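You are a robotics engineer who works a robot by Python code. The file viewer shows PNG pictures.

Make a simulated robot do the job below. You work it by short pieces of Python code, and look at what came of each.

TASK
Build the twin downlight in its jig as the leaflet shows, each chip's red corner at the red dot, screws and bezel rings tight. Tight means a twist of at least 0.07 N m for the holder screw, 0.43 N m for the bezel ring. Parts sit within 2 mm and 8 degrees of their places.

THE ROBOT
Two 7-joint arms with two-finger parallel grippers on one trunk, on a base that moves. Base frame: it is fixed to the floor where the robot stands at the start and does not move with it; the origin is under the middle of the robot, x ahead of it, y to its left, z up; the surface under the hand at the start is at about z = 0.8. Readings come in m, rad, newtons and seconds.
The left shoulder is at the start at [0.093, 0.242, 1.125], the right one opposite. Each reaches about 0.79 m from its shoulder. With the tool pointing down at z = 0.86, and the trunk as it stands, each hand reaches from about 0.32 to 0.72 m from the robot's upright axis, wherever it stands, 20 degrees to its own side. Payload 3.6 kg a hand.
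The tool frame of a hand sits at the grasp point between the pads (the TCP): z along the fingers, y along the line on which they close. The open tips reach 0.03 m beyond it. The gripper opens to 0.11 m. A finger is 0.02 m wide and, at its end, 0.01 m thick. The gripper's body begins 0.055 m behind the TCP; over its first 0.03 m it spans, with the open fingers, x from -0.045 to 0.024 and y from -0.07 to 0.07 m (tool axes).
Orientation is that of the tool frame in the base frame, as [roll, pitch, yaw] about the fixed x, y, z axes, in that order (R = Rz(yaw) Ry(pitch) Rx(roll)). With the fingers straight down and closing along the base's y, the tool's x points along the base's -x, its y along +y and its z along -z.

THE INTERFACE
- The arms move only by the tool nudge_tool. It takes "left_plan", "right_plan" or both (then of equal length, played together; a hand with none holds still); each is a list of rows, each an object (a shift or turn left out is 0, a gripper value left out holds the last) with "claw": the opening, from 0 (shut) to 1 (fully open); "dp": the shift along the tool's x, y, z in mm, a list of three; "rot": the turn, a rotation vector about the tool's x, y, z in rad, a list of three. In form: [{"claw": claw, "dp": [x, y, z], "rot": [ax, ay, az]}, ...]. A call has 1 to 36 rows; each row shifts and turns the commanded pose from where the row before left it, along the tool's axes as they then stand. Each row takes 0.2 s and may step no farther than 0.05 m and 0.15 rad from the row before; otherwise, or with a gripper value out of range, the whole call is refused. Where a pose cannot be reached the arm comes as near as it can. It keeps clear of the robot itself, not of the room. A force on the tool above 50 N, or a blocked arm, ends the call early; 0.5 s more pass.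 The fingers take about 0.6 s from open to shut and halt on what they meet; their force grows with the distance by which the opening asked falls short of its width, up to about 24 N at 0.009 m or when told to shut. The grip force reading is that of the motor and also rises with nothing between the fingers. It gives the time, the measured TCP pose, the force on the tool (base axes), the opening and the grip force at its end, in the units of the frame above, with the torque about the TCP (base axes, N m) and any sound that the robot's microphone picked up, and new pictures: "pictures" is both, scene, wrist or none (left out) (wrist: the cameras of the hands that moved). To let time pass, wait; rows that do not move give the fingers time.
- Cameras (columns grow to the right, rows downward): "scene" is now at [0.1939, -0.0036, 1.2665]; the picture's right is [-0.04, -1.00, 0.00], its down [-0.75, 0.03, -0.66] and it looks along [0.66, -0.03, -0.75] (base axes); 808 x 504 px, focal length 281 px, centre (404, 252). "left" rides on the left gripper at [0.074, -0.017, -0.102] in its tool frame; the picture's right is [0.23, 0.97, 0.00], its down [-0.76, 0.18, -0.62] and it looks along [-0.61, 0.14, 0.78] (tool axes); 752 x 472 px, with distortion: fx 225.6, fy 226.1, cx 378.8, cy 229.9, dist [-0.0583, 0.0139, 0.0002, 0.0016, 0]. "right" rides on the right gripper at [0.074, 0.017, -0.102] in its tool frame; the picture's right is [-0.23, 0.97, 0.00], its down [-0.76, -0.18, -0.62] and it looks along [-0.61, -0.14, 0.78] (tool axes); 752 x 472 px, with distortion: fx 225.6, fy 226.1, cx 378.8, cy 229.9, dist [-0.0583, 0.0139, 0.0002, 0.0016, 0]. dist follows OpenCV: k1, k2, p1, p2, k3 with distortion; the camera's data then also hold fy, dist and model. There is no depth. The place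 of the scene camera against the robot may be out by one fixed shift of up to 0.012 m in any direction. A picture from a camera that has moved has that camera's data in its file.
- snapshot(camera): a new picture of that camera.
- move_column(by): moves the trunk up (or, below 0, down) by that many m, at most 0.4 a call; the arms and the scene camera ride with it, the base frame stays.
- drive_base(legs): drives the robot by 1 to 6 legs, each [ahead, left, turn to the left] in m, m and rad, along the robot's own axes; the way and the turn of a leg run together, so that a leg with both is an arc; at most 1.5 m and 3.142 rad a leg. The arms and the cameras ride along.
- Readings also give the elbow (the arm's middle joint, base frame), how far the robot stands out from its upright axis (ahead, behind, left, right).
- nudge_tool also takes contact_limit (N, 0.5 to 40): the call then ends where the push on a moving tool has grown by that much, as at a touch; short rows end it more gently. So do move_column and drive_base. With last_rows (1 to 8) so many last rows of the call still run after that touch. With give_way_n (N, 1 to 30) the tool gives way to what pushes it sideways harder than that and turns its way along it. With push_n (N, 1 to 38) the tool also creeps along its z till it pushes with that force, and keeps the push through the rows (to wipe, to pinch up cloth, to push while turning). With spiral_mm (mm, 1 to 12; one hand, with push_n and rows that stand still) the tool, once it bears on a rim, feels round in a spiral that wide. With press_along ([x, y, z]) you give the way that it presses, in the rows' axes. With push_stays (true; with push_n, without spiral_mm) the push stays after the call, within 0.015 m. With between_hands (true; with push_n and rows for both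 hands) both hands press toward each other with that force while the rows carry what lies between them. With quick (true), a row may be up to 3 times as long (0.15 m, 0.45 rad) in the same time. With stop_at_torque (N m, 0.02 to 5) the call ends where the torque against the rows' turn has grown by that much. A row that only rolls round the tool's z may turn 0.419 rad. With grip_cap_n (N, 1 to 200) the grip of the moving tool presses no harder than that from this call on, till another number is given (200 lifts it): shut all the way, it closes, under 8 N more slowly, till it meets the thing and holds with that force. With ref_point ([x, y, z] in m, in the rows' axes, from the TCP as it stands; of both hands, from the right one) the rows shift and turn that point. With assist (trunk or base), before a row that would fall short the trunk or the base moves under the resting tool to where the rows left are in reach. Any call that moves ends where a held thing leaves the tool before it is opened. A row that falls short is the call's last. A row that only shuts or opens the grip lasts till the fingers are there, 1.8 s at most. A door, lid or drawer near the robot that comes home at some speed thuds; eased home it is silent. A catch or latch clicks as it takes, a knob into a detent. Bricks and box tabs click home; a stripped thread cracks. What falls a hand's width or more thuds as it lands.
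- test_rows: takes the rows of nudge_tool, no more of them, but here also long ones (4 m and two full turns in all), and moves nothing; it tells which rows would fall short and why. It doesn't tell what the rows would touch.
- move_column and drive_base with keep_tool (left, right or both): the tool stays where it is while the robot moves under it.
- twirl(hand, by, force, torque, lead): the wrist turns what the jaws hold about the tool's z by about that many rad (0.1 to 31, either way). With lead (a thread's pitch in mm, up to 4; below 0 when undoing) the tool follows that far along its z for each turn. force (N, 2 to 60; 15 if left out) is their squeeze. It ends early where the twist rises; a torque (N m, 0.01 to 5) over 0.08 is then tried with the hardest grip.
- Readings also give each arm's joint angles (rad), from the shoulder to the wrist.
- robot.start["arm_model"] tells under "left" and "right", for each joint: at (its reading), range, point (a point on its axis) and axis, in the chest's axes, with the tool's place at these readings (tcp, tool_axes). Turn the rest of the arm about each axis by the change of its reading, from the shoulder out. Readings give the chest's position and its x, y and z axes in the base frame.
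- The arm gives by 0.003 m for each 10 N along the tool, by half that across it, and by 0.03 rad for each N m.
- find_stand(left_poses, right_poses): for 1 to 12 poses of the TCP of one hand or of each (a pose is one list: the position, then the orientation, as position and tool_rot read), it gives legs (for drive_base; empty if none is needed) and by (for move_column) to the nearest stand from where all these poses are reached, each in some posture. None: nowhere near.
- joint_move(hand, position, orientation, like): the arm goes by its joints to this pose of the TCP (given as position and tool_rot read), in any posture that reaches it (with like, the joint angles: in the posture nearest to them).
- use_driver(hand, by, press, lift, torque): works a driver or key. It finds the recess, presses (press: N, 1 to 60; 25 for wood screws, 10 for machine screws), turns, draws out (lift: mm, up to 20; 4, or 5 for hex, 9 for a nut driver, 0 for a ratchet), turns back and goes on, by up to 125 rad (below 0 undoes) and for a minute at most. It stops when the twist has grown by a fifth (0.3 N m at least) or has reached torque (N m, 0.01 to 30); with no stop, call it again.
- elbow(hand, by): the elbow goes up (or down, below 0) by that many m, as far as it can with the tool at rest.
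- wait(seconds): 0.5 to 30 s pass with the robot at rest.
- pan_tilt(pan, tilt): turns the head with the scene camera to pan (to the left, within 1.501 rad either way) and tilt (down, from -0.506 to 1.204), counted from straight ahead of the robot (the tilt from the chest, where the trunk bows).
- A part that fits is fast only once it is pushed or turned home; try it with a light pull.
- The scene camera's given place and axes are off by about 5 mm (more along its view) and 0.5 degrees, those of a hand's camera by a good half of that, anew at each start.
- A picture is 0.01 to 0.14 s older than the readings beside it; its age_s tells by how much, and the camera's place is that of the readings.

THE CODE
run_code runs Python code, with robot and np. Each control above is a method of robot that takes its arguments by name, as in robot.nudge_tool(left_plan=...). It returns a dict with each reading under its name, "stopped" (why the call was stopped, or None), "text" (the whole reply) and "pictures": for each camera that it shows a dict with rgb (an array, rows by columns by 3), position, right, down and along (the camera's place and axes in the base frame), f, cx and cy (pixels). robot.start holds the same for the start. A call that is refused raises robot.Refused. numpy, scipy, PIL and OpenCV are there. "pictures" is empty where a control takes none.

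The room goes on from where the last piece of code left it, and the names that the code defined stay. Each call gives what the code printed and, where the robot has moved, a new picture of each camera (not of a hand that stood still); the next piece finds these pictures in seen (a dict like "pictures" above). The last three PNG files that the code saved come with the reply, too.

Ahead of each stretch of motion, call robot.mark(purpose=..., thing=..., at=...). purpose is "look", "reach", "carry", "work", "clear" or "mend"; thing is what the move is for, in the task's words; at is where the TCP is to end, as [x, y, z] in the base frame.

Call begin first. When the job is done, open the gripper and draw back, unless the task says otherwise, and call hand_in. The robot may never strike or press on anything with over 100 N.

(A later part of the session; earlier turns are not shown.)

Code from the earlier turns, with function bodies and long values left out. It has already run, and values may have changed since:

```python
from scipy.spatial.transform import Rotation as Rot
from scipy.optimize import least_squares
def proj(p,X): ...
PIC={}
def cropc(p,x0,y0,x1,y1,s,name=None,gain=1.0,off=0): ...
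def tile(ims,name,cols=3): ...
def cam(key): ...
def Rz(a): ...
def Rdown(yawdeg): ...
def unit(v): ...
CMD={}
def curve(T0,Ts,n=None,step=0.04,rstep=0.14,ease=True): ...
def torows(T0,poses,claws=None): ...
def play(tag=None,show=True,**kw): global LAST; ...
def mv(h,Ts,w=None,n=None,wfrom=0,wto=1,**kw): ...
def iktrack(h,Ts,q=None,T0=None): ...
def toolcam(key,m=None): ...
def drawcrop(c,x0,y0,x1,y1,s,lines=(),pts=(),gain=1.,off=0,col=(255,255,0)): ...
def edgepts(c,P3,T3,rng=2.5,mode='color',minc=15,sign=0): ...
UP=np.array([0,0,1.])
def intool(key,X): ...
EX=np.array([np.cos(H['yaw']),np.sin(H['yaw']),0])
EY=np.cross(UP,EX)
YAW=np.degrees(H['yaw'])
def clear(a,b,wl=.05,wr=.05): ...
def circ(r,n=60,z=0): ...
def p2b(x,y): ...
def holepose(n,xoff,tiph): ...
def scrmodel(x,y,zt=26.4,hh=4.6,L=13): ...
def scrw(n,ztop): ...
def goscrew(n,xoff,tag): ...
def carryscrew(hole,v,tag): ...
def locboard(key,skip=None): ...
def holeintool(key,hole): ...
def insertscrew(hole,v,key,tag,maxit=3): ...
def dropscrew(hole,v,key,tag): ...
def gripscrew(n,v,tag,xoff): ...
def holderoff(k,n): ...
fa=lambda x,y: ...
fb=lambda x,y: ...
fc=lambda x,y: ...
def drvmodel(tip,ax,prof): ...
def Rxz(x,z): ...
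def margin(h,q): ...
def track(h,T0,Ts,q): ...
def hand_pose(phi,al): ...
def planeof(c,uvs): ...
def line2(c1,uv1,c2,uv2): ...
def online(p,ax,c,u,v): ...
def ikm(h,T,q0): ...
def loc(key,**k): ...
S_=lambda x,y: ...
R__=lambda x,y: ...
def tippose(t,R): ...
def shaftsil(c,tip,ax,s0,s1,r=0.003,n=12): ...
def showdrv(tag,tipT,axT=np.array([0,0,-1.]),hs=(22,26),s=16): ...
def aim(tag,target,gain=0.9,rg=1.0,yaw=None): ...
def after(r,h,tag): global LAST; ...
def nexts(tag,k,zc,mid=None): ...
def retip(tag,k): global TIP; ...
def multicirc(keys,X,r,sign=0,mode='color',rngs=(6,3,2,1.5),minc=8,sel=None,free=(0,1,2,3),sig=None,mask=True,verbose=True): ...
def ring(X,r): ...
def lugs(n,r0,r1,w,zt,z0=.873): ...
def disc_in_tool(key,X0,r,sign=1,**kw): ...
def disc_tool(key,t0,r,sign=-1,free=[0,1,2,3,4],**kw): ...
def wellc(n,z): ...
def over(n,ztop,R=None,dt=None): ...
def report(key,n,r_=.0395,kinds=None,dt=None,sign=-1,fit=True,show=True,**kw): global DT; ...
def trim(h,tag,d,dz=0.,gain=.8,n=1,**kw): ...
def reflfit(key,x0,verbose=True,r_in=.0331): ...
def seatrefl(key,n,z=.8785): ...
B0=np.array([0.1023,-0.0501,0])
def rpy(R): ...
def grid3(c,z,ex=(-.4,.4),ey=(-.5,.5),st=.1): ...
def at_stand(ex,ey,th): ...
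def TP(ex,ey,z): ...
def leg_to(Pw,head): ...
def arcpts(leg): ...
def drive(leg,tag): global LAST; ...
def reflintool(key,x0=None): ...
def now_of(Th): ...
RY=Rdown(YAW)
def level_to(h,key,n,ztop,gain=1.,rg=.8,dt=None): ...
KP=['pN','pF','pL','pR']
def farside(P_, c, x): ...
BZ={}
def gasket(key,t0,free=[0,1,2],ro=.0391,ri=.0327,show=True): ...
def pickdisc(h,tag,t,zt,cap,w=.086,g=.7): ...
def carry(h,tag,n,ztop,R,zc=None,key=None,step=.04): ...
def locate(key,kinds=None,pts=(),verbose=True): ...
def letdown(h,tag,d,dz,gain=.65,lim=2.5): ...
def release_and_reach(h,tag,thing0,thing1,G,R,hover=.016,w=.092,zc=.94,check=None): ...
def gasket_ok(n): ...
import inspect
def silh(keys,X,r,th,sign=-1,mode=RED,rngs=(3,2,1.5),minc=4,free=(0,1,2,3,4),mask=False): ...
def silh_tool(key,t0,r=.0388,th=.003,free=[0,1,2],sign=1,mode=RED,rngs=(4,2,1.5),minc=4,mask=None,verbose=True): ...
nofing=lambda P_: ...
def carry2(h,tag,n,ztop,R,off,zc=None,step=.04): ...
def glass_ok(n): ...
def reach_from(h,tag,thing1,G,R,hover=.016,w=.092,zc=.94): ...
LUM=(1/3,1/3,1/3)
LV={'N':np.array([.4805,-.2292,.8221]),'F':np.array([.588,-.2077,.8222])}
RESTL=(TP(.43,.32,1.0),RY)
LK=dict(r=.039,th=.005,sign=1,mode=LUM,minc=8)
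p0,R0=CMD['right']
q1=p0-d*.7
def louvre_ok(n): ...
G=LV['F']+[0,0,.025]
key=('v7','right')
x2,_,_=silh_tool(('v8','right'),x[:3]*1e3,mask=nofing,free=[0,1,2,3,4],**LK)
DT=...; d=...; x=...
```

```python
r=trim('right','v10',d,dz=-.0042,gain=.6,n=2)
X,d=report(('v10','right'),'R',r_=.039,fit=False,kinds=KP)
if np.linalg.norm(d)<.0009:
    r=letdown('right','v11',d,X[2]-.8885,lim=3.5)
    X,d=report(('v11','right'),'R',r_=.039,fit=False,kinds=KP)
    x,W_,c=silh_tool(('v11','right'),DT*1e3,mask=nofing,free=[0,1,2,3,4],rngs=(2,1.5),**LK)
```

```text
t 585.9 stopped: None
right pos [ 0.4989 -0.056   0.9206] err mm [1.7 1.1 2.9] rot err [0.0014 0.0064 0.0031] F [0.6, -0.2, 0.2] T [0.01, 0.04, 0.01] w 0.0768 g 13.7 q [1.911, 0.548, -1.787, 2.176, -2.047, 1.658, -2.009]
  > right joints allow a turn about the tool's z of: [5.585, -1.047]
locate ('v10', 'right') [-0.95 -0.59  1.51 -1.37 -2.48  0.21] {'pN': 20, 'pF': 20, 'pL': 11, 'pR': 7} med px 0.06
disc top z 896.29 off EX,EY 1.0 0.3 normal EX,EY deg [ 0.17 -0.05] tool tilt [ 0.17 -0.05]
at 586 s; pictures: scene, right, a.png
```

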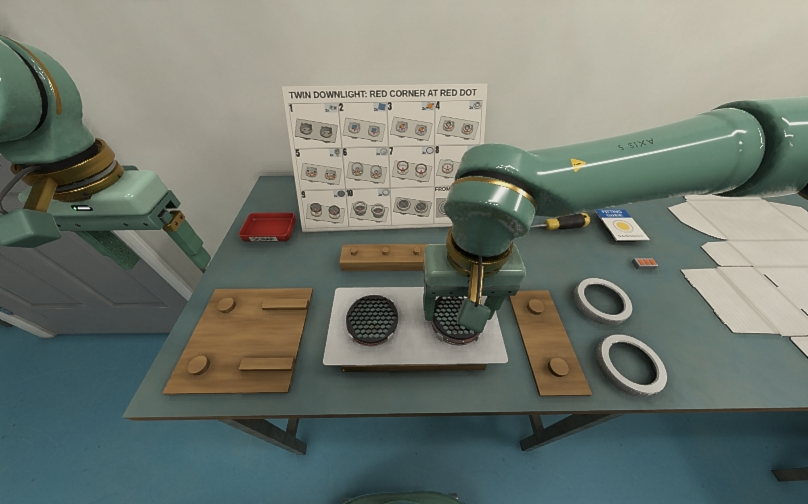

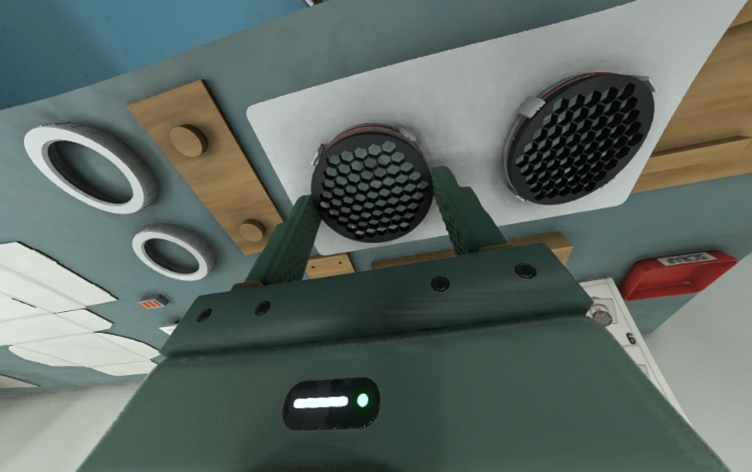

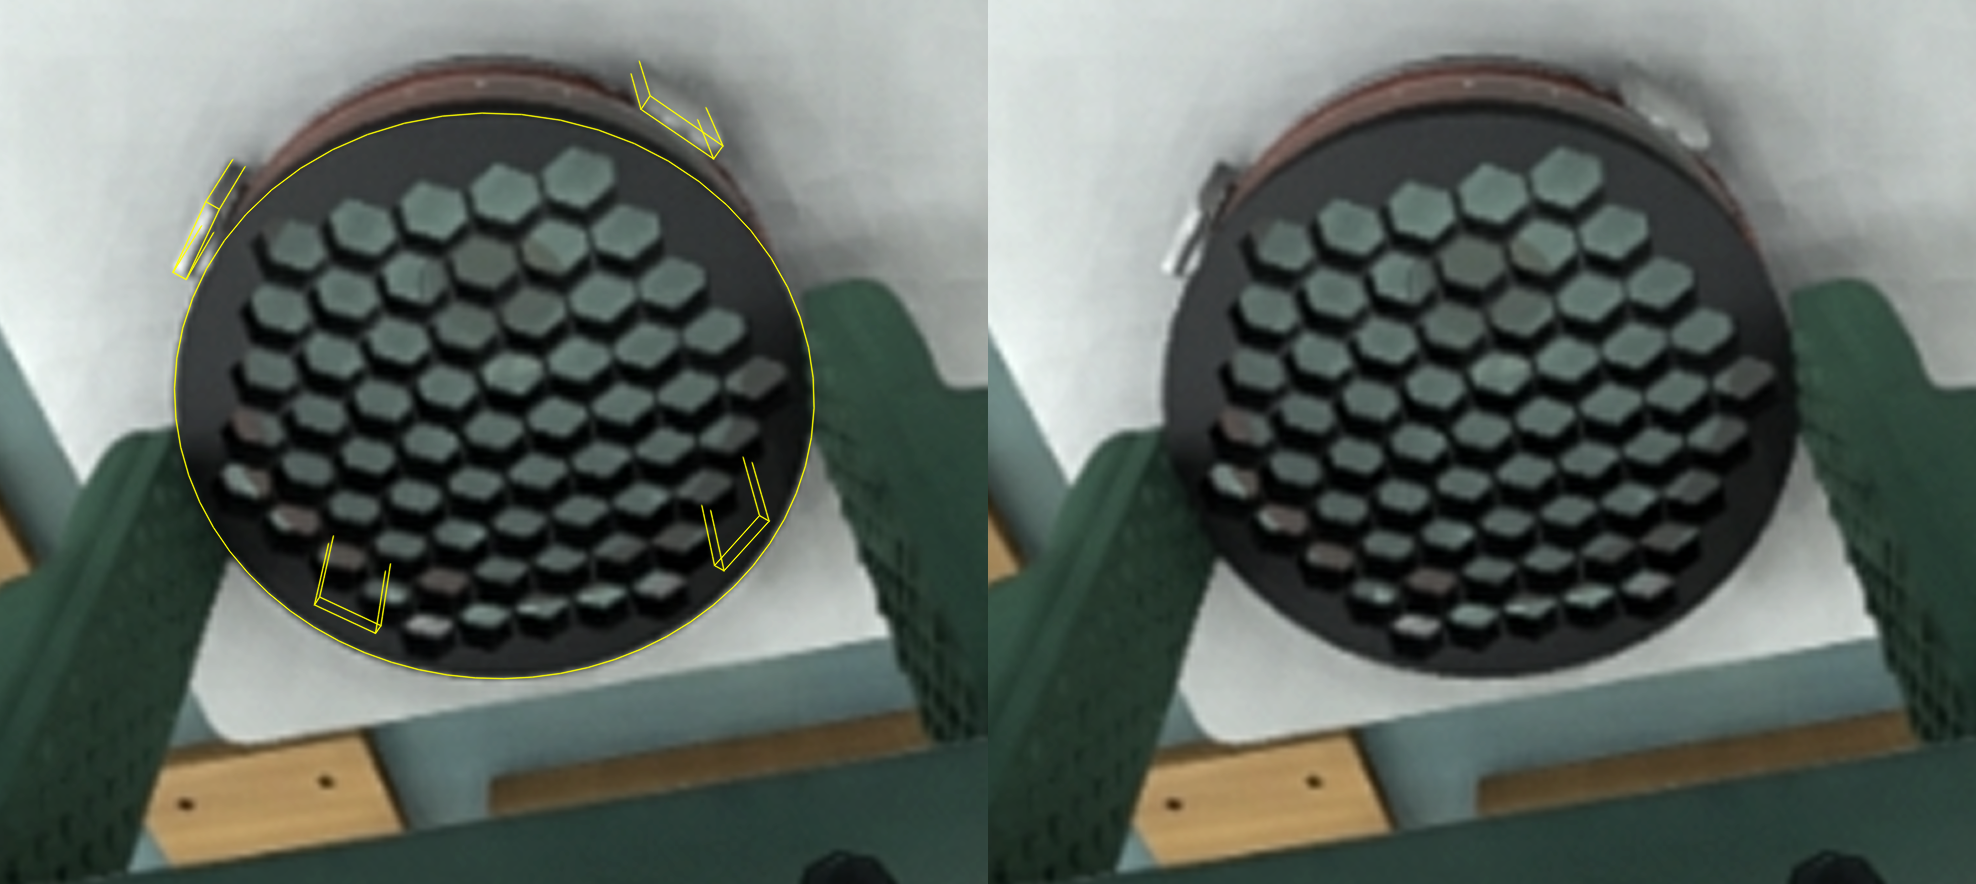

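```python
r=letdown('right','v11',d,X[2]-.8885,gain=.8,lim=3.5)
X,d=report(('v11','right'),'R',r_=.039,fit=False,kinds=KP)
x,W_,c=silh_tool(('v11','right'),DT*1e3,mask=nofing,free=[0,1,2,3,4],rngs=(2,1.5),**LK)
```

```text
t 587.5 stopped: stopped in row 4 (right hand): the force on the tool changed by as much as was asked; the commanded pose now lies on the row's line, as far along as the tool got
right pos [ 0.4963 -0.0575  0.9144] err mm [-0.2  0.   4.5] rot err [0.0016 0.0054 0.0031] F [1.7, -0.5, -0.5] T [0.04, -0.06, -0.01] w 0.0768 g 13.2 q [1.901, 0.548, -1.796, 2.182, -2.065, 1.649, -1.997]
  > right joints allow a turn about the tool's z of: [5.585, -1.047]
  > stopped in row 4 (right hand): the force on the tool changed by as much as was asked; the commanded pose now lies on the row's line, as far along as the tool got
!! CMD resynced
locate ('v11', 'right') [-0.65 -0.38 -0.44 -1.04 -2.14 -0.15] {'pN': 20, 'pF': 20, 'pL': 10, 'pR': 7} med px 0.06
disc top z 889.07 off EX,EY -0.42 0.1 normal EX,EY deg [ 0.13 -0.04] tool tilt [ 0.13 -0.04]
cyl in tool mm [ 0.95  0.11 25.66] tilt [ 0.62 -0.68] n 72 med px 0.08
at 588 s; pictures: scene, right, a.png
```

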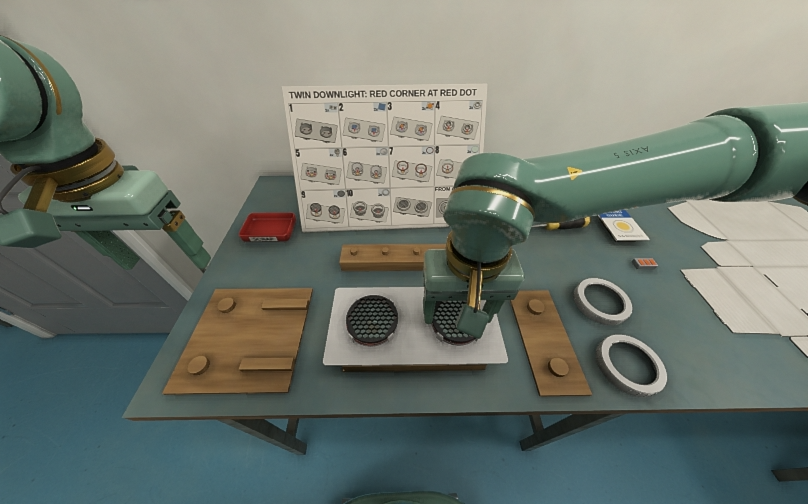

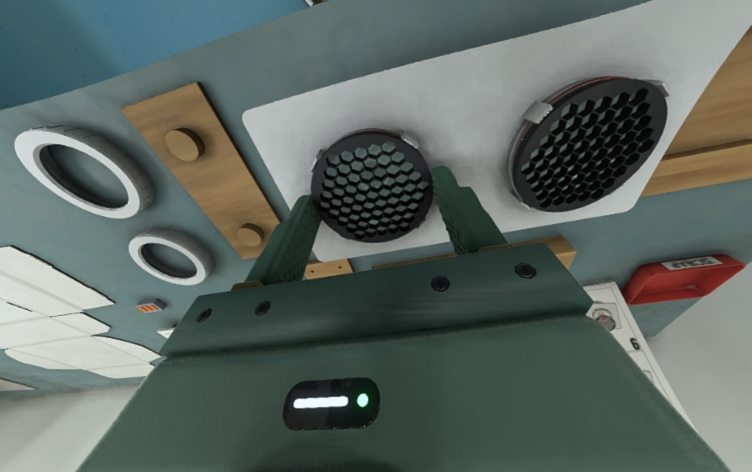

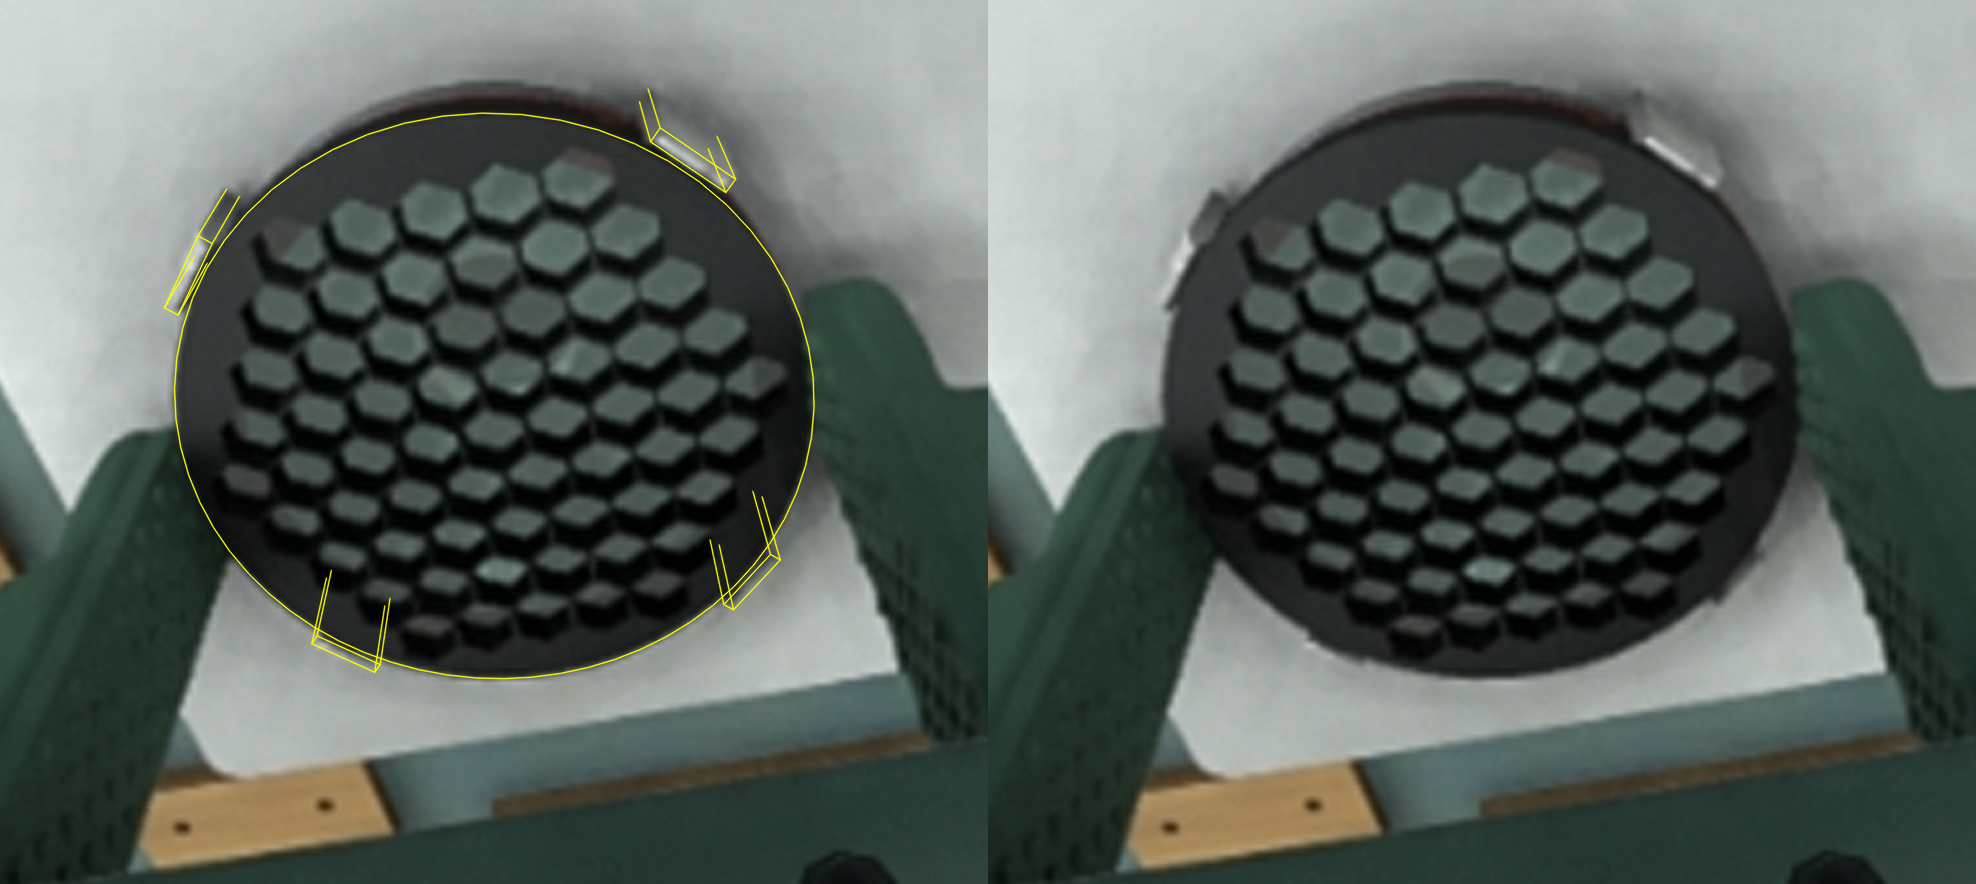

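```python
keysB=[('v1','right'),('v2','right'),('v7','right'),('v9','right'),('v11','right'),('v11','scene')]
B2={}
for n in 'NF':
    ks=[k for k in keysB if not (n=='F' and k[0] in('v1','v2'))]
    X0=BZ[n][0][:3]
    xo=silh(ks,X0,.0465,.016,sign=1,mode=LUM,rngs=(3,2,1.5),minc=10,mask=True)
    xt,_=multicirc(ks,X0,.0461,sign=1,mode=LUM,rngs=(2,1.5),minc=10,sel=farside)
    xi,_=multicirc(ks,X0,.034,sign=-1,mode=LUM,rngs=(3,2,1.5),minc=15)
    B2[n]=(xo,xt,xi)
ims=[]
for key,n in [(('v1','right'),'N'),(('v7','right'),'N'),(('v7','right'),'F'),(('v11','right'),'N'),(('v11','right'),'F'),(('v11','scene'),'N')]:
    c=cam(key);x=B2[n][1];uv=proj(c,ring(x[:3],.047));lo=uv.min(0);hi=uv.max(0);m=(lo+hi)/2;s=max(hi-lo)*.62
    ims.append(cropc(c,int(m[0]-s),int(m[1]-s),int(m[0]+s),int(m[1]+s),320/s,gain=1.15))
tile(ims,'a.png',3)
```

```text
cyl [ 507.73 -347.78  816.67   46.44   12.89] [32, 35, 25, 47, 45, 46] med px 0.083
circle [ 507.96 -348.32  816.19   46.54] [28, 32, 22, 39, 39, 39] med px 0.08
circle [ 507.19 -345.88  817.79   35.26] [31, 29, 25, 64, 59, 72] med px 0.19
cyl [ 627.73 -336.32  817.51   46.51   18.77] [31, 40, 41, 48] med px 0.08
circle [ 626.32 -334.43  818.99   46.1 ] [29, 39, 39, 38] med px 0.06
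circle [ 628.13 -337.16  815.45   33.98] [54, 72, 72, 70] med px 0.2
at 588 s; pictures: a.png
```

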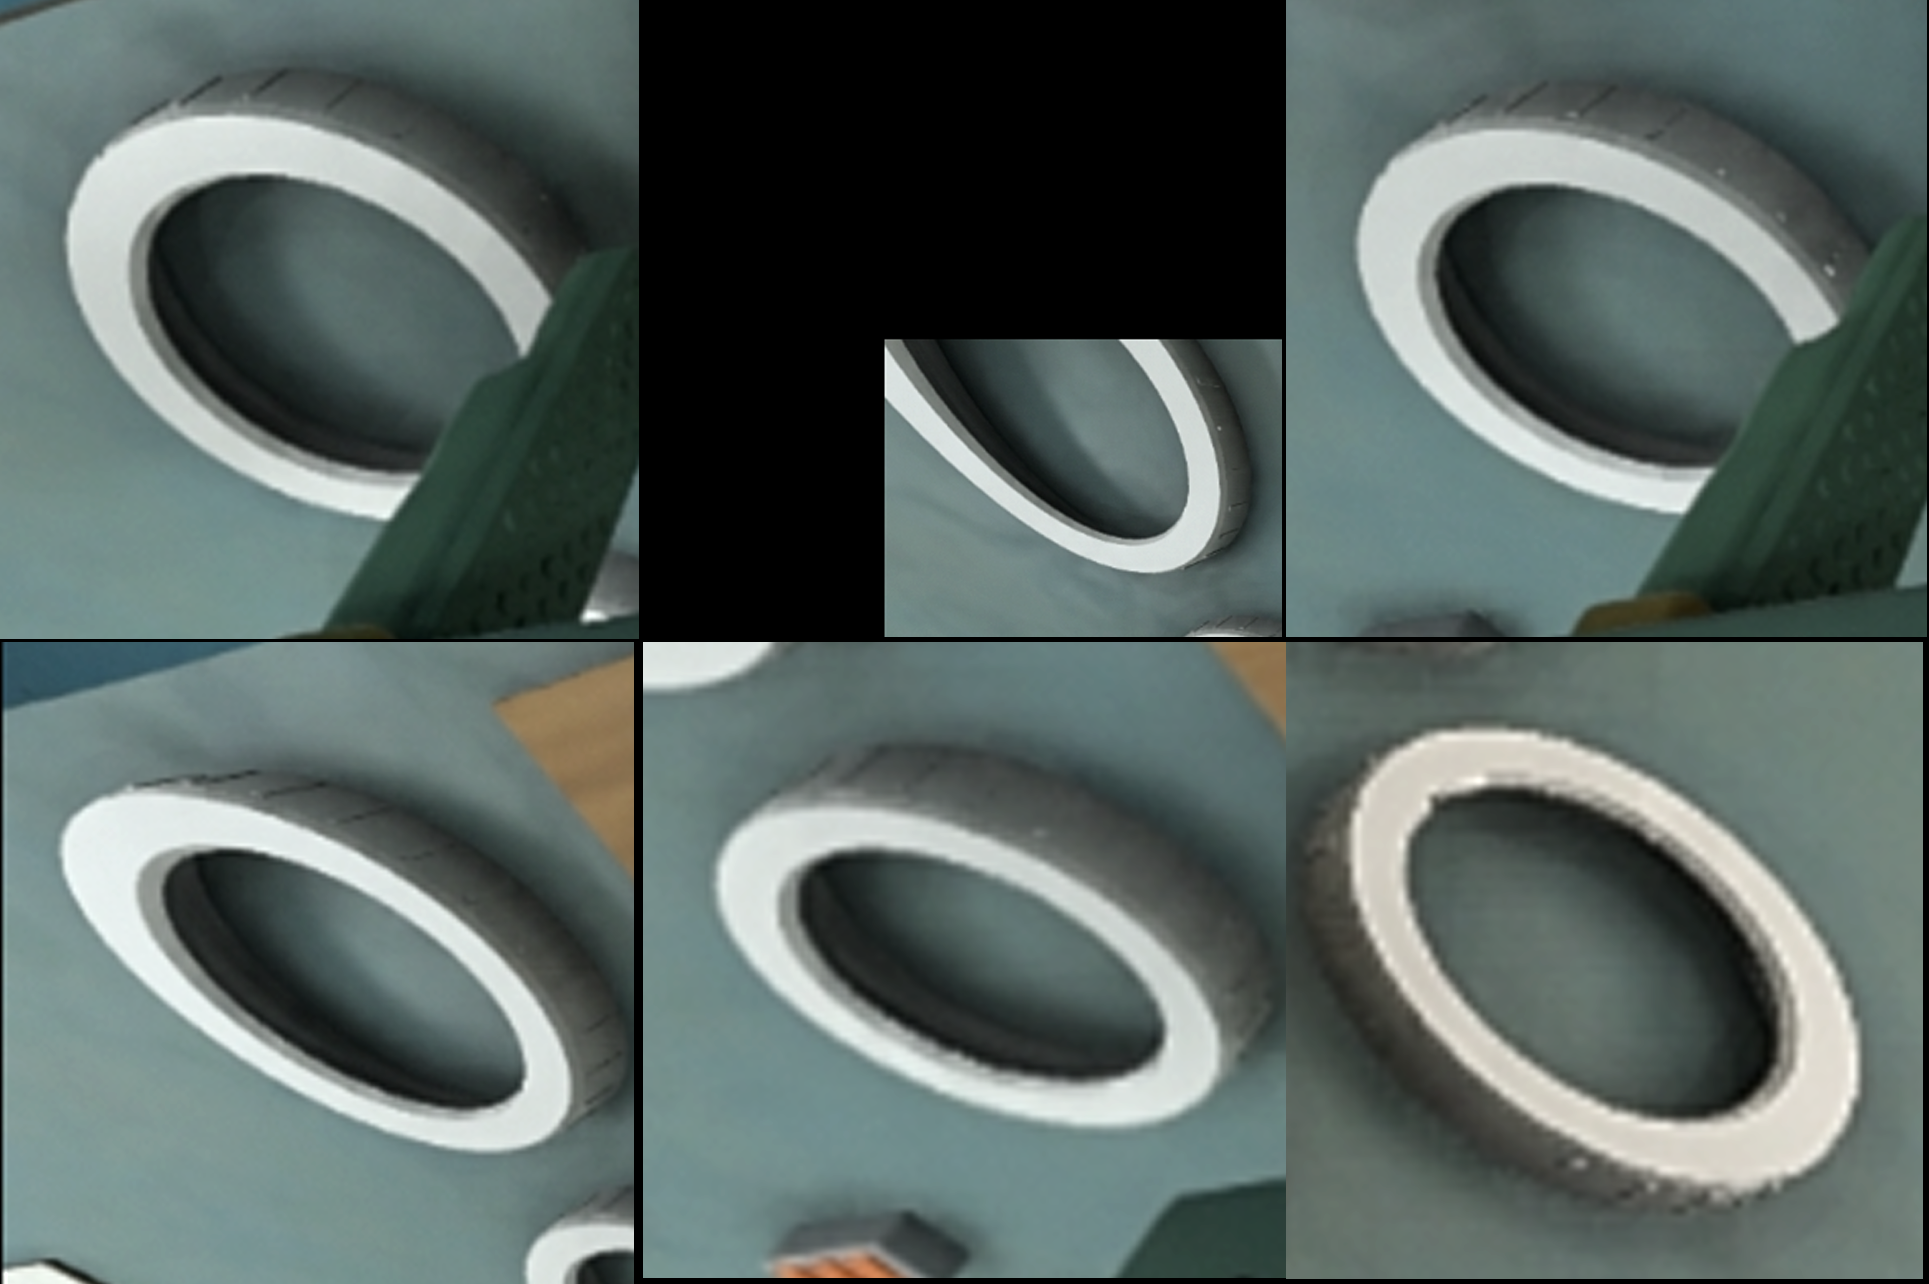

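```python
for k in [('v1','right'),('v2','right'),('v7','right')]:
    try: locate(k,kinds=KP)
    except Exception as e: print(k,e)
for n in 'NF':
    ks=[k for k in keysB if not (n=='F' and k[0] in('v1','v2'))]
    xt,cs=multicirc(ks,BZ[n][0][:3],.0461,sign=1,mode=LUM,rngs=(3,2,1.5),minc=15)
    xi,_=multicirc(ks,xt[:3],.034,sign=-1,mode=LUM,rngs=(3,2,1.5),minc=15,free=(3,),sel=lambda P_,c,x:~farside(P_,c,x))
    B2[n]=xt
c=cam(('v1','right'));x=B2['N'];uv=proj(c,ring(x[:3],.047));lo=uv.min(0);hi=uv.max(0);m=(lo+hi)/2;s=max(hi-lo)*.62
L=[ring(x[:3],x[3]),ring(x[:3],.0343),ring(x[:3]-[0,0,.003],.0343),ring([x[0],x[1],.802],.047),ring([x[0],x[1],.802],.042)]
tile([drawcrop(c,int(m[0]-s),int(m[1]-s),int(m[0]+s),int(m[1]+s),480/s,lines=L,gain=1.8),cropc(c,int(m[0]-s),int(m[1]-s),int(m[0]+s),int(m[1]+s),480/s,gain=3)],'a.png',2)
print(robot.start['arm_model']['right'])
for a in (0,-.5):
    R_=Rdown(YAW+a);print(a);iktrack('right',[(B2['N'][:3]+[0,0,.12],R_),(B2['N'][:3]+[0,0,.018],R_),(B2['F'][:3]+[0,0,.018],R_)])
```

```text
locate ('v1', 'right') [ 0.19  0.19  0.35  0.35 -0.29  0.07] {'pN': 6, 'pF': 10, 'pR': 5} med px 0.04
locate ('v2', 'right') [-0.49 -0.3   0.44  0.58 -0.83  0.41] {'pN': 4, 'pF': 8, 'pR': 5} med px 0.08
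locate ('v7', 'right') [-0.26  1.39  0.3   0.25  0.08  1.65] {'pF': 7, 'pR': 6} med px 0.05
circle [ 507.78 -345.79  818.68   45.99] [47, 49, 41, 71, 70, 72] med px 0.07
circle [ 507.78 -345.79  818.68   34.85] [24, 25, 4, 33, 33, 34] med px 0.1
circle [ 627.2  -335.38  818.09   46.2 ] [49, 71, 71, 72] med px 0.06
circle [ 627.2  -335.38  818.09   35.03] [23, 33, 33, 34] med px 0.08
{'at': [2.44364, 0.44087, -1.66173, 1.69541, -1.65789, 2.08794, -2.58693], 'range': [[-1.15192, 2.96706], [-0.40143, 2.56563], [-2.56563, 2.56563], [0.03491, 2.51327], [-2.86234, 2.86234], [-2.86234, 2.86234], [-3.00197, 3.00197]], 'point': [[0.0193, -0.1738, 0.0002], [0.0193, -0.2418, 0.0001], [0.0737, -0.2817, 0.065], [0.2105, -0.3487, 0.2242], [0.2532, -0.2705, 0.2618], [0.3056, -0.0851, 0.2969], [0.3169, -0.0851, 0.243]], 'axis': [[0.0, -1.0, -0.0001], [0.7666, 0.0001, -0.6421], [0.5807, -0.4268, 0.6932], [-0.7385, 0.0821, 0.6692], [0.2677, 0.9467, 0.1792], [-0.3443, 0.7361, -0.5828], [0.2046, 0.0002, -0.9789]], 'slides': [False, False, False, False, False, False, False], 'tcp': [0.3445, -0.0851, 0.1109], 'tool_axes': [[-0.9789, -0.0003, -0.2046], [-0.0003, 1.0, 0.0001], [0.2046, 0.0002, -0.9789]]}
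0
[ 0.508 -0.346  0.939] [ 1.72  1.63 -1.53  2.37 -2.19  1.9  -2.98] err 0.001 elbow [ 0.319 -0.566  1.132]
[ 0.508 -0.346  0.837] [ 1.53  1.56 -1.74  2.3  -2.29  1.51 -2.78] err 0.0 elbow [ 0.337 -0.56   1.119]
[ 0.627 -0.335  0.836] [ 1.59  1.27 -1.69  1.85 -2.17  1.55 -2.97] err 0.0 elbow [ 0.418 -0.519  1.106]
-0.5
[ 0.508 -0.346  0.939] [ 1.91  1.63 -1.72  2.37 -2.2   1.91 -2.98] err 0.001 elbow [ 0.319 -0.566  1.128]
[ 0.508 -0.346  0.837] [ 1.72  1.56 -1.93  2.3  -2.29  1.51 -2.77] err 0.0 elbow [ 0.337 -0.56   1.119]
[ 0.627 -0.335  0.836] [ 1.74  1.26 -1.87  1.85 -2.11  1.49 -2.93] err 0.0 elbow [ 0.422 -0.517  1.118]
at 588 s; pictures: a.png
```

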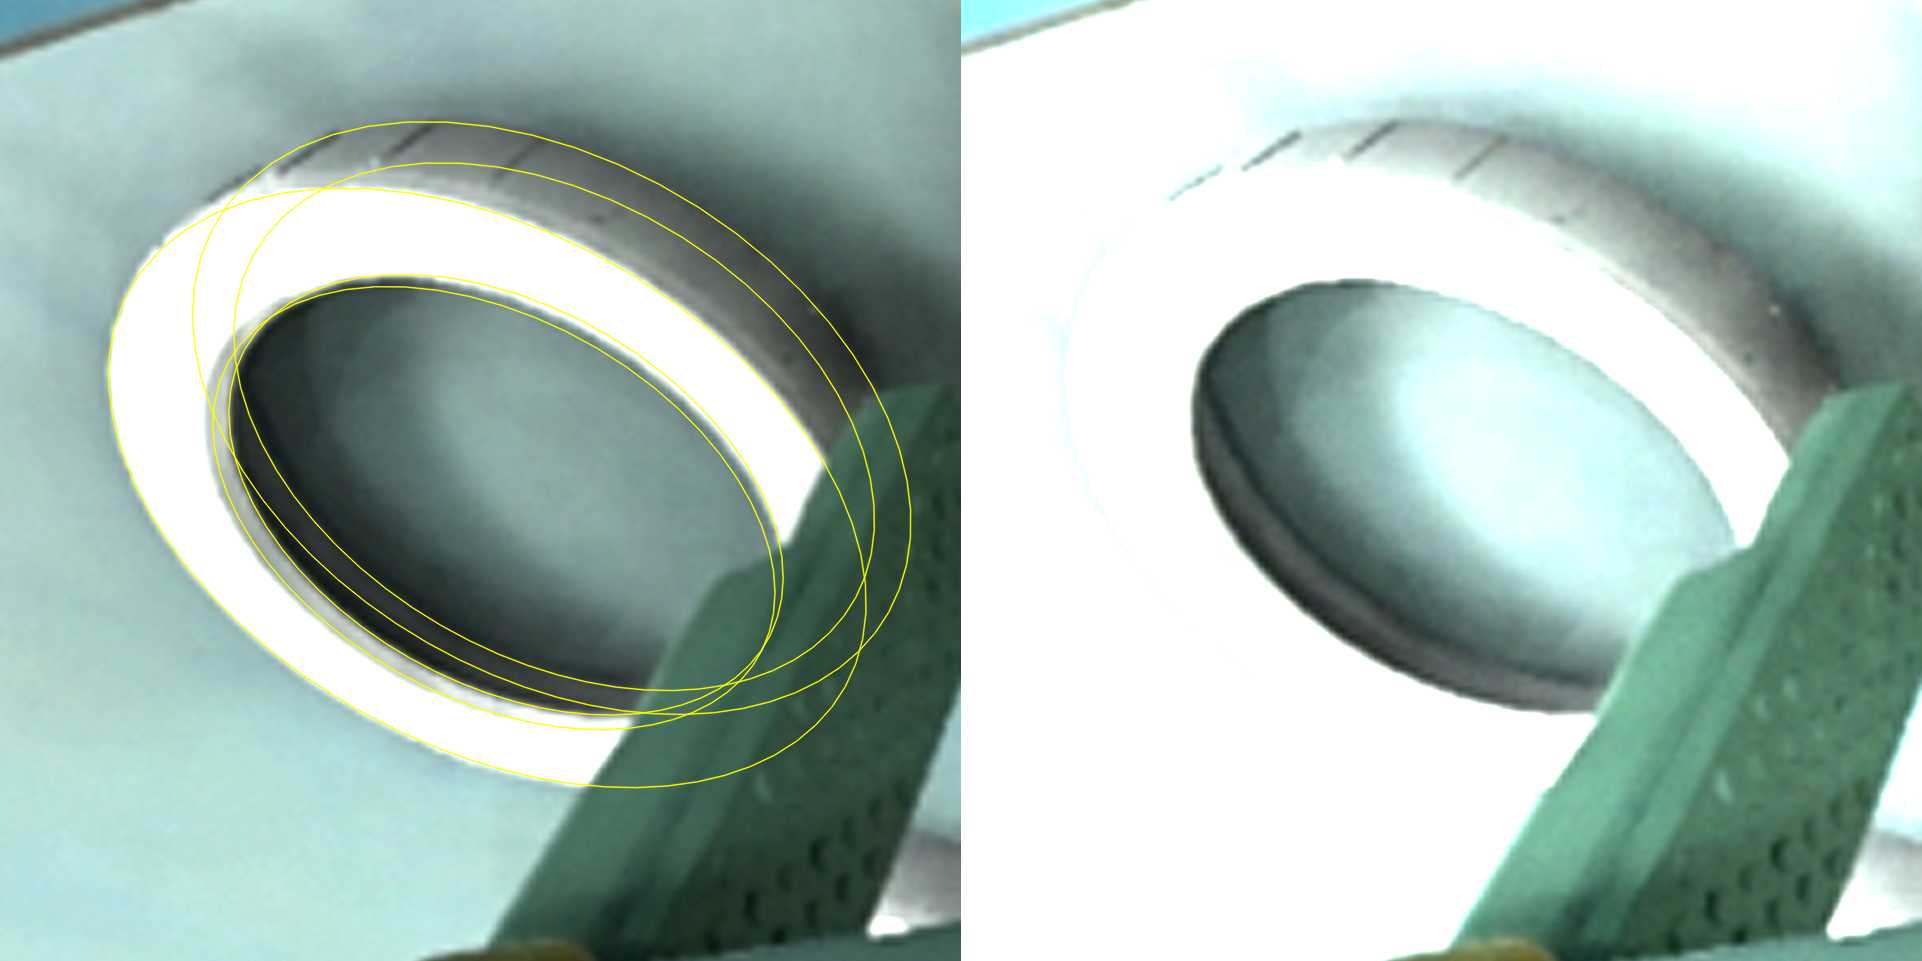

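```python
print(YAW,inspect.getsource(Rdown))
BZ={'N':np.array([.5078,-.3458,.8186]),'F':np.array([.6268,-.335,.8185])}
for a in (-35,):
    R_=Rdown(YAW+a);print(a);iktrack('right',[(BZ['N']+[0,0,.12],R_),(BZ['N']+[0,0,.018],R_),(BZ['F']+[0,0,.018],R_)])
for n in 'LR':
    for a in (0,30,45): iktrack('right',[(wellc(n,.912),Rdown(YAW+a))])
print(clear([RESTL],[(wellc('L',.91),Rdown(YAW+a)) for a in np.arange(-300,60,20)],.088,.1))
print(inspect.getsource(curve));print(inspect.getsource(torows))
```

```text
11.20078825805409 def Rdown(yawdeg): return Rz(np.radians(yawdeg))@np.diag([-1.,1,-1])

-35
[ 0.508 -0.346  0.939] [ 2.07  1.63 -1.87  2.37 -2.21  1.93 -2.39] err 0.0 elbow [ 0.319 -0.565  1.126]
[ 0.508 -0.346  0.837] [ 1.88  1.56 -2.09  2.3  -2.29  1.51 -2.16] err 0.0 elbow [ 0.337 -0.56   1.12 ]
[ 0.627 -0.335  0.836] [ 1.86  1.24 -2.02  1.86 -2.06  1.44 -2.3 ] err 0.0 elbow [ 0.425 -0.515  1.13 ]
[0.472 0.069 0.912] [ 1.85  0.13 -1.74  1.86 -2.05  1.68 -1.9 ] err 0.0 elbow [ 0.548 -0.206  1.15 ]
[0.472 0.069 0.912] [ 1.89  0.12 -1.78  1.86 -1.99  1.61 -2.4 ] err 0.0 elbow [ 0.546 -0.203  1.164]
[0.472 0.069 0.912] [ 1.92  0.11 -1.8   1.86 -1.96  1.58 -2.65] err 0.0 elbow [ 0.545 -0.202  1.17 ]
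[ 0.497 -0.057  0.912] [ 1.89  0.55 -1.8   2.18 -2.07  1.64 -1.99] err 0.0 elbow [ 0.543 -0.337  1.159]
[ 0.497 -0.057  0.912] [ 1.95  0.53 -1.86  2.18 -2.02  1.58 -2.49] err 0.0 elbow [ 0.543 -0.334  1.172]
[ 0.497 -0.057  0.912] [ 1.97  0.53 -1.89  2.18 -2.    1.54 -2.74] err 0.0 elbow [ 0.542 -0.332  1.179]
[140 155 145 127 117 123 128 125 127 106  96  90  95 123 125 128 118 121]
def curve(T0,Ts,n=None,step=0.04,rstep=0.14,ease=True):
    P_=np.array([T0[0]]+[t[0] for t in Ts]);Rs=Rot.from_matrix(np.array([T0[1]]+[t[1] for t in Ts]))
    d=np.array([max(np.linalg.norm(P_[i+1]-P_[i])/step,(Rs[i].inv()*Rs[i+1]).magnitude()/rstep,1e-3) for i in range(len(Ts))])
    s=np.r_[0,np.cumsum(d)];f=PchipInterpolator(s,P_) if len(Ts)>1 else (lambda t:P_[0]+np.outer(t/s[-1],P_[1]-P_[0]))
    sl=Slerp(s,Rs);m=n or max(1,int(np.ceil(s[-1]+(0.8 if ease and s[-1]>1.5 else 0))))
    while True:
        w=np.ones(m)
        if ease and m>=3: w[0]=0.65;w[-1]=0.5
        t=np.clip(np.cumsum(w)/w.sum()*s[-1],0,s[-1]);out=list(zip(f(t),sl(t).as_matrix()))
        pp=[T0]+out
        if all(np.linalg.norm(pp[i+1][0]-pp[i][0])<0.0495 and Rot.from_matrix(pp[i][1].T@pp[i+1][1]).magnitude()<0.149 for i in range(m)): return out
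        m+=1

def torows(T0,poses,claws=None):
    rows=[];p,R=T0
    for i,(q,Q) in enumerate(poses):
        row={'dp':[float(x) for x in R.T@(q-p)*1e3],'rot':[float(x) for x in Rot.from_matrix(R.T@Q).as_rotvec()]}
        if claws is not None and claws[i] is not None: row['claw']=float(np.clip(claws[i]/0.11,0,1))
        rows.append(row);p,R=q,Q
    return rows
at 588 s; pictures: none, as the robot has not moved
```

```python
RB=Rdown(YAW-25)
def reach_ring(h,tag,thing,G,R,hover=.022,w=.108,zc=.944):
    p0,R0=CMD[h]
    robot.mark(purpose='reach',thing=thing,at=[float(a) for a in G])
    u=unit((G-p0)*[1,1,0]);Hh=G+[0,0,hover];L=np.linalg.norm((G-p0)[:2])
    Rm=lambda f:Rot.from_rotvec(Rot.from_matrix(R@R0.T).as_rotvec()*f).as_matrix()@R0
    Ts=[(p0+[0,0,.018],R0),(np.r_[(p0+u*.025)[:2],zc],Rm(.08)),(np.r_[(Hh-u*.09)[:2],zc-.01],Rm(.8)),(Hh+[0,0,.028]-u*.012,R),(Hh,R)]
    poses,cl=mv(h,Ts,w=w,wfrom=.3,wto=.6,step=.042);print(np.round([(p-B0)@np.c_[EX,EY,UP] for p,R_ in poses],3).tolist())
    return play(tag,**{h:(poses,cl)})
def ring_tool(key,t0,free=[0,1,2],rngs=(4,2,1.5),mask=None,verbose=True,ro=.046,ri=.035):
    """top face of a bezel ring in the tool frame"""
    c=toolcam(key);Po,To=circ(ro,96);Pi,Ti=circ(ri,72);x=np.r_[np.array(t0)*1e-3,0,0,0.]
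    v=c['position'][:2]-x[:2];m=(Pi[:,:2]@v)>ri*ri*1.1;P_=np.r_[Po,Pi[m]];T_=np.r_[To,-Ti[m]]
    def W(x):
        R=Rot.from_rotvec(x[3:6]).as_matrix();return x[:3]+P_@R.T,T_@R.T
    for g in rngs:
        e,nn,ok,b=edgepts(c,*W(x),rng=g,mode=LUM,minc=10,sign=-1)
        if mask is not None: ok&=mask(P_)
        def f(y):
            z=x.copy();z[free]=y;return ((proj(c,W(z)[0])-e)*nn).sum(1)[ok]/0.2
        s=least_squares(f,x[free],x_scale=1e-3,loss='cauchy');x[free]=s.x
    if verbose: print('ring in tool mm',np.round(x[:3]*1e3,2),'tilt',np.round(np.degrees(x[3:5]),2),'n',ok.sum(),'med px',round(np.median(np.abs(s.fun))*.2,2))
    Wp=W(x)[0];return x,[Wp[:96],Wp[96:]],c
def showring(c,x,L,name='a.png',g=1.1):
    u,v=np.round(proj(c,x[:3])[0]).astype(int)
    tile([drawcrop(c,u-110,v-95,u+110,v+95,4.5,lines=L[:1],gain=g),cropc(c,u-110,v-95,u+110,v+95,4.5,gain=g)],name,2)
p0,R0=CMD['right']
robot.mark(purpose='clear',thing='honeycomb louvre 2',at=[float(a) for a in p0+[0,0,.03]])
r=play('z0',right=([(p0,R0)],[.088]),grip_cap_n=200,show=False)
if louvre_ok('R')(('z0','right')):
    G=BZ['N']+[0,0,.018]
    r=reach_ring('right','z1','bezel ring 1',G,RB)
    key=('z1','right');t0=intool(key,BZ['N']);print(t0)
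    x,L,c=ring_tool(key,t0,rngs=(6,4,2,1.5));ring_tool(key,x[:3]*1e3,free=[0,1,2,3,4]);showring(c,x,L)
```

```text
locate ('z0', 'right') [-1.16 -1.02 -0.51 -1.73 -1.9   1.81] {'pN': 21, 'pF': 20, 'pL': 10, 'pR': 8} med px 0.07
cyl in tool mm [ 0.34 -0.08 25.28] tilt [ 0.45 -0.83] n 90 med px 0.11
seated: off [ -0.67   0.08 888.79] tilt [-0.7   0.42]
[[0.384, -0.088, 0.938], [0.378, -0.131, 0.944], [0.371, -0.173, 0.943], [0.364, -0.215, 0.94], [0.358, -0.257, 0.937], [0.352, -0.296, 0.93], [0.346, -0.335, 0.909], [0.341, -0.361, 0.879], [0.34, -0.369, 0.859]]
t 590.4 stopped: None
right pos [ 0.509  -0.3461  0.857 ] err mm [ 1.2 -0.3 -1.6] rot err [0.0006 0.005  0.0043] F [0.7, -0.2, 0.2] T [0.02, 0.01, 0.0] w 0.1078 g 0.1 q [1.906, 1.583, -2.025, 2.325, -2.269, 1.606, -2.396]
  > right joints allow a turn about the tool's z of: [5.411, -0.524]
[ 2.2969 -0.8082 41.0827]
ring in tool mm [ 1.74 -0.7  39.22] tilt [0. 0.] n 114 med px 0.11
ring in tool mm [ 1.76 -0.7  39.14] tilt [-0.05  0.09] n 114 med px 0.1
at 590 s; pictures: scene, right, b.png, a.png
```

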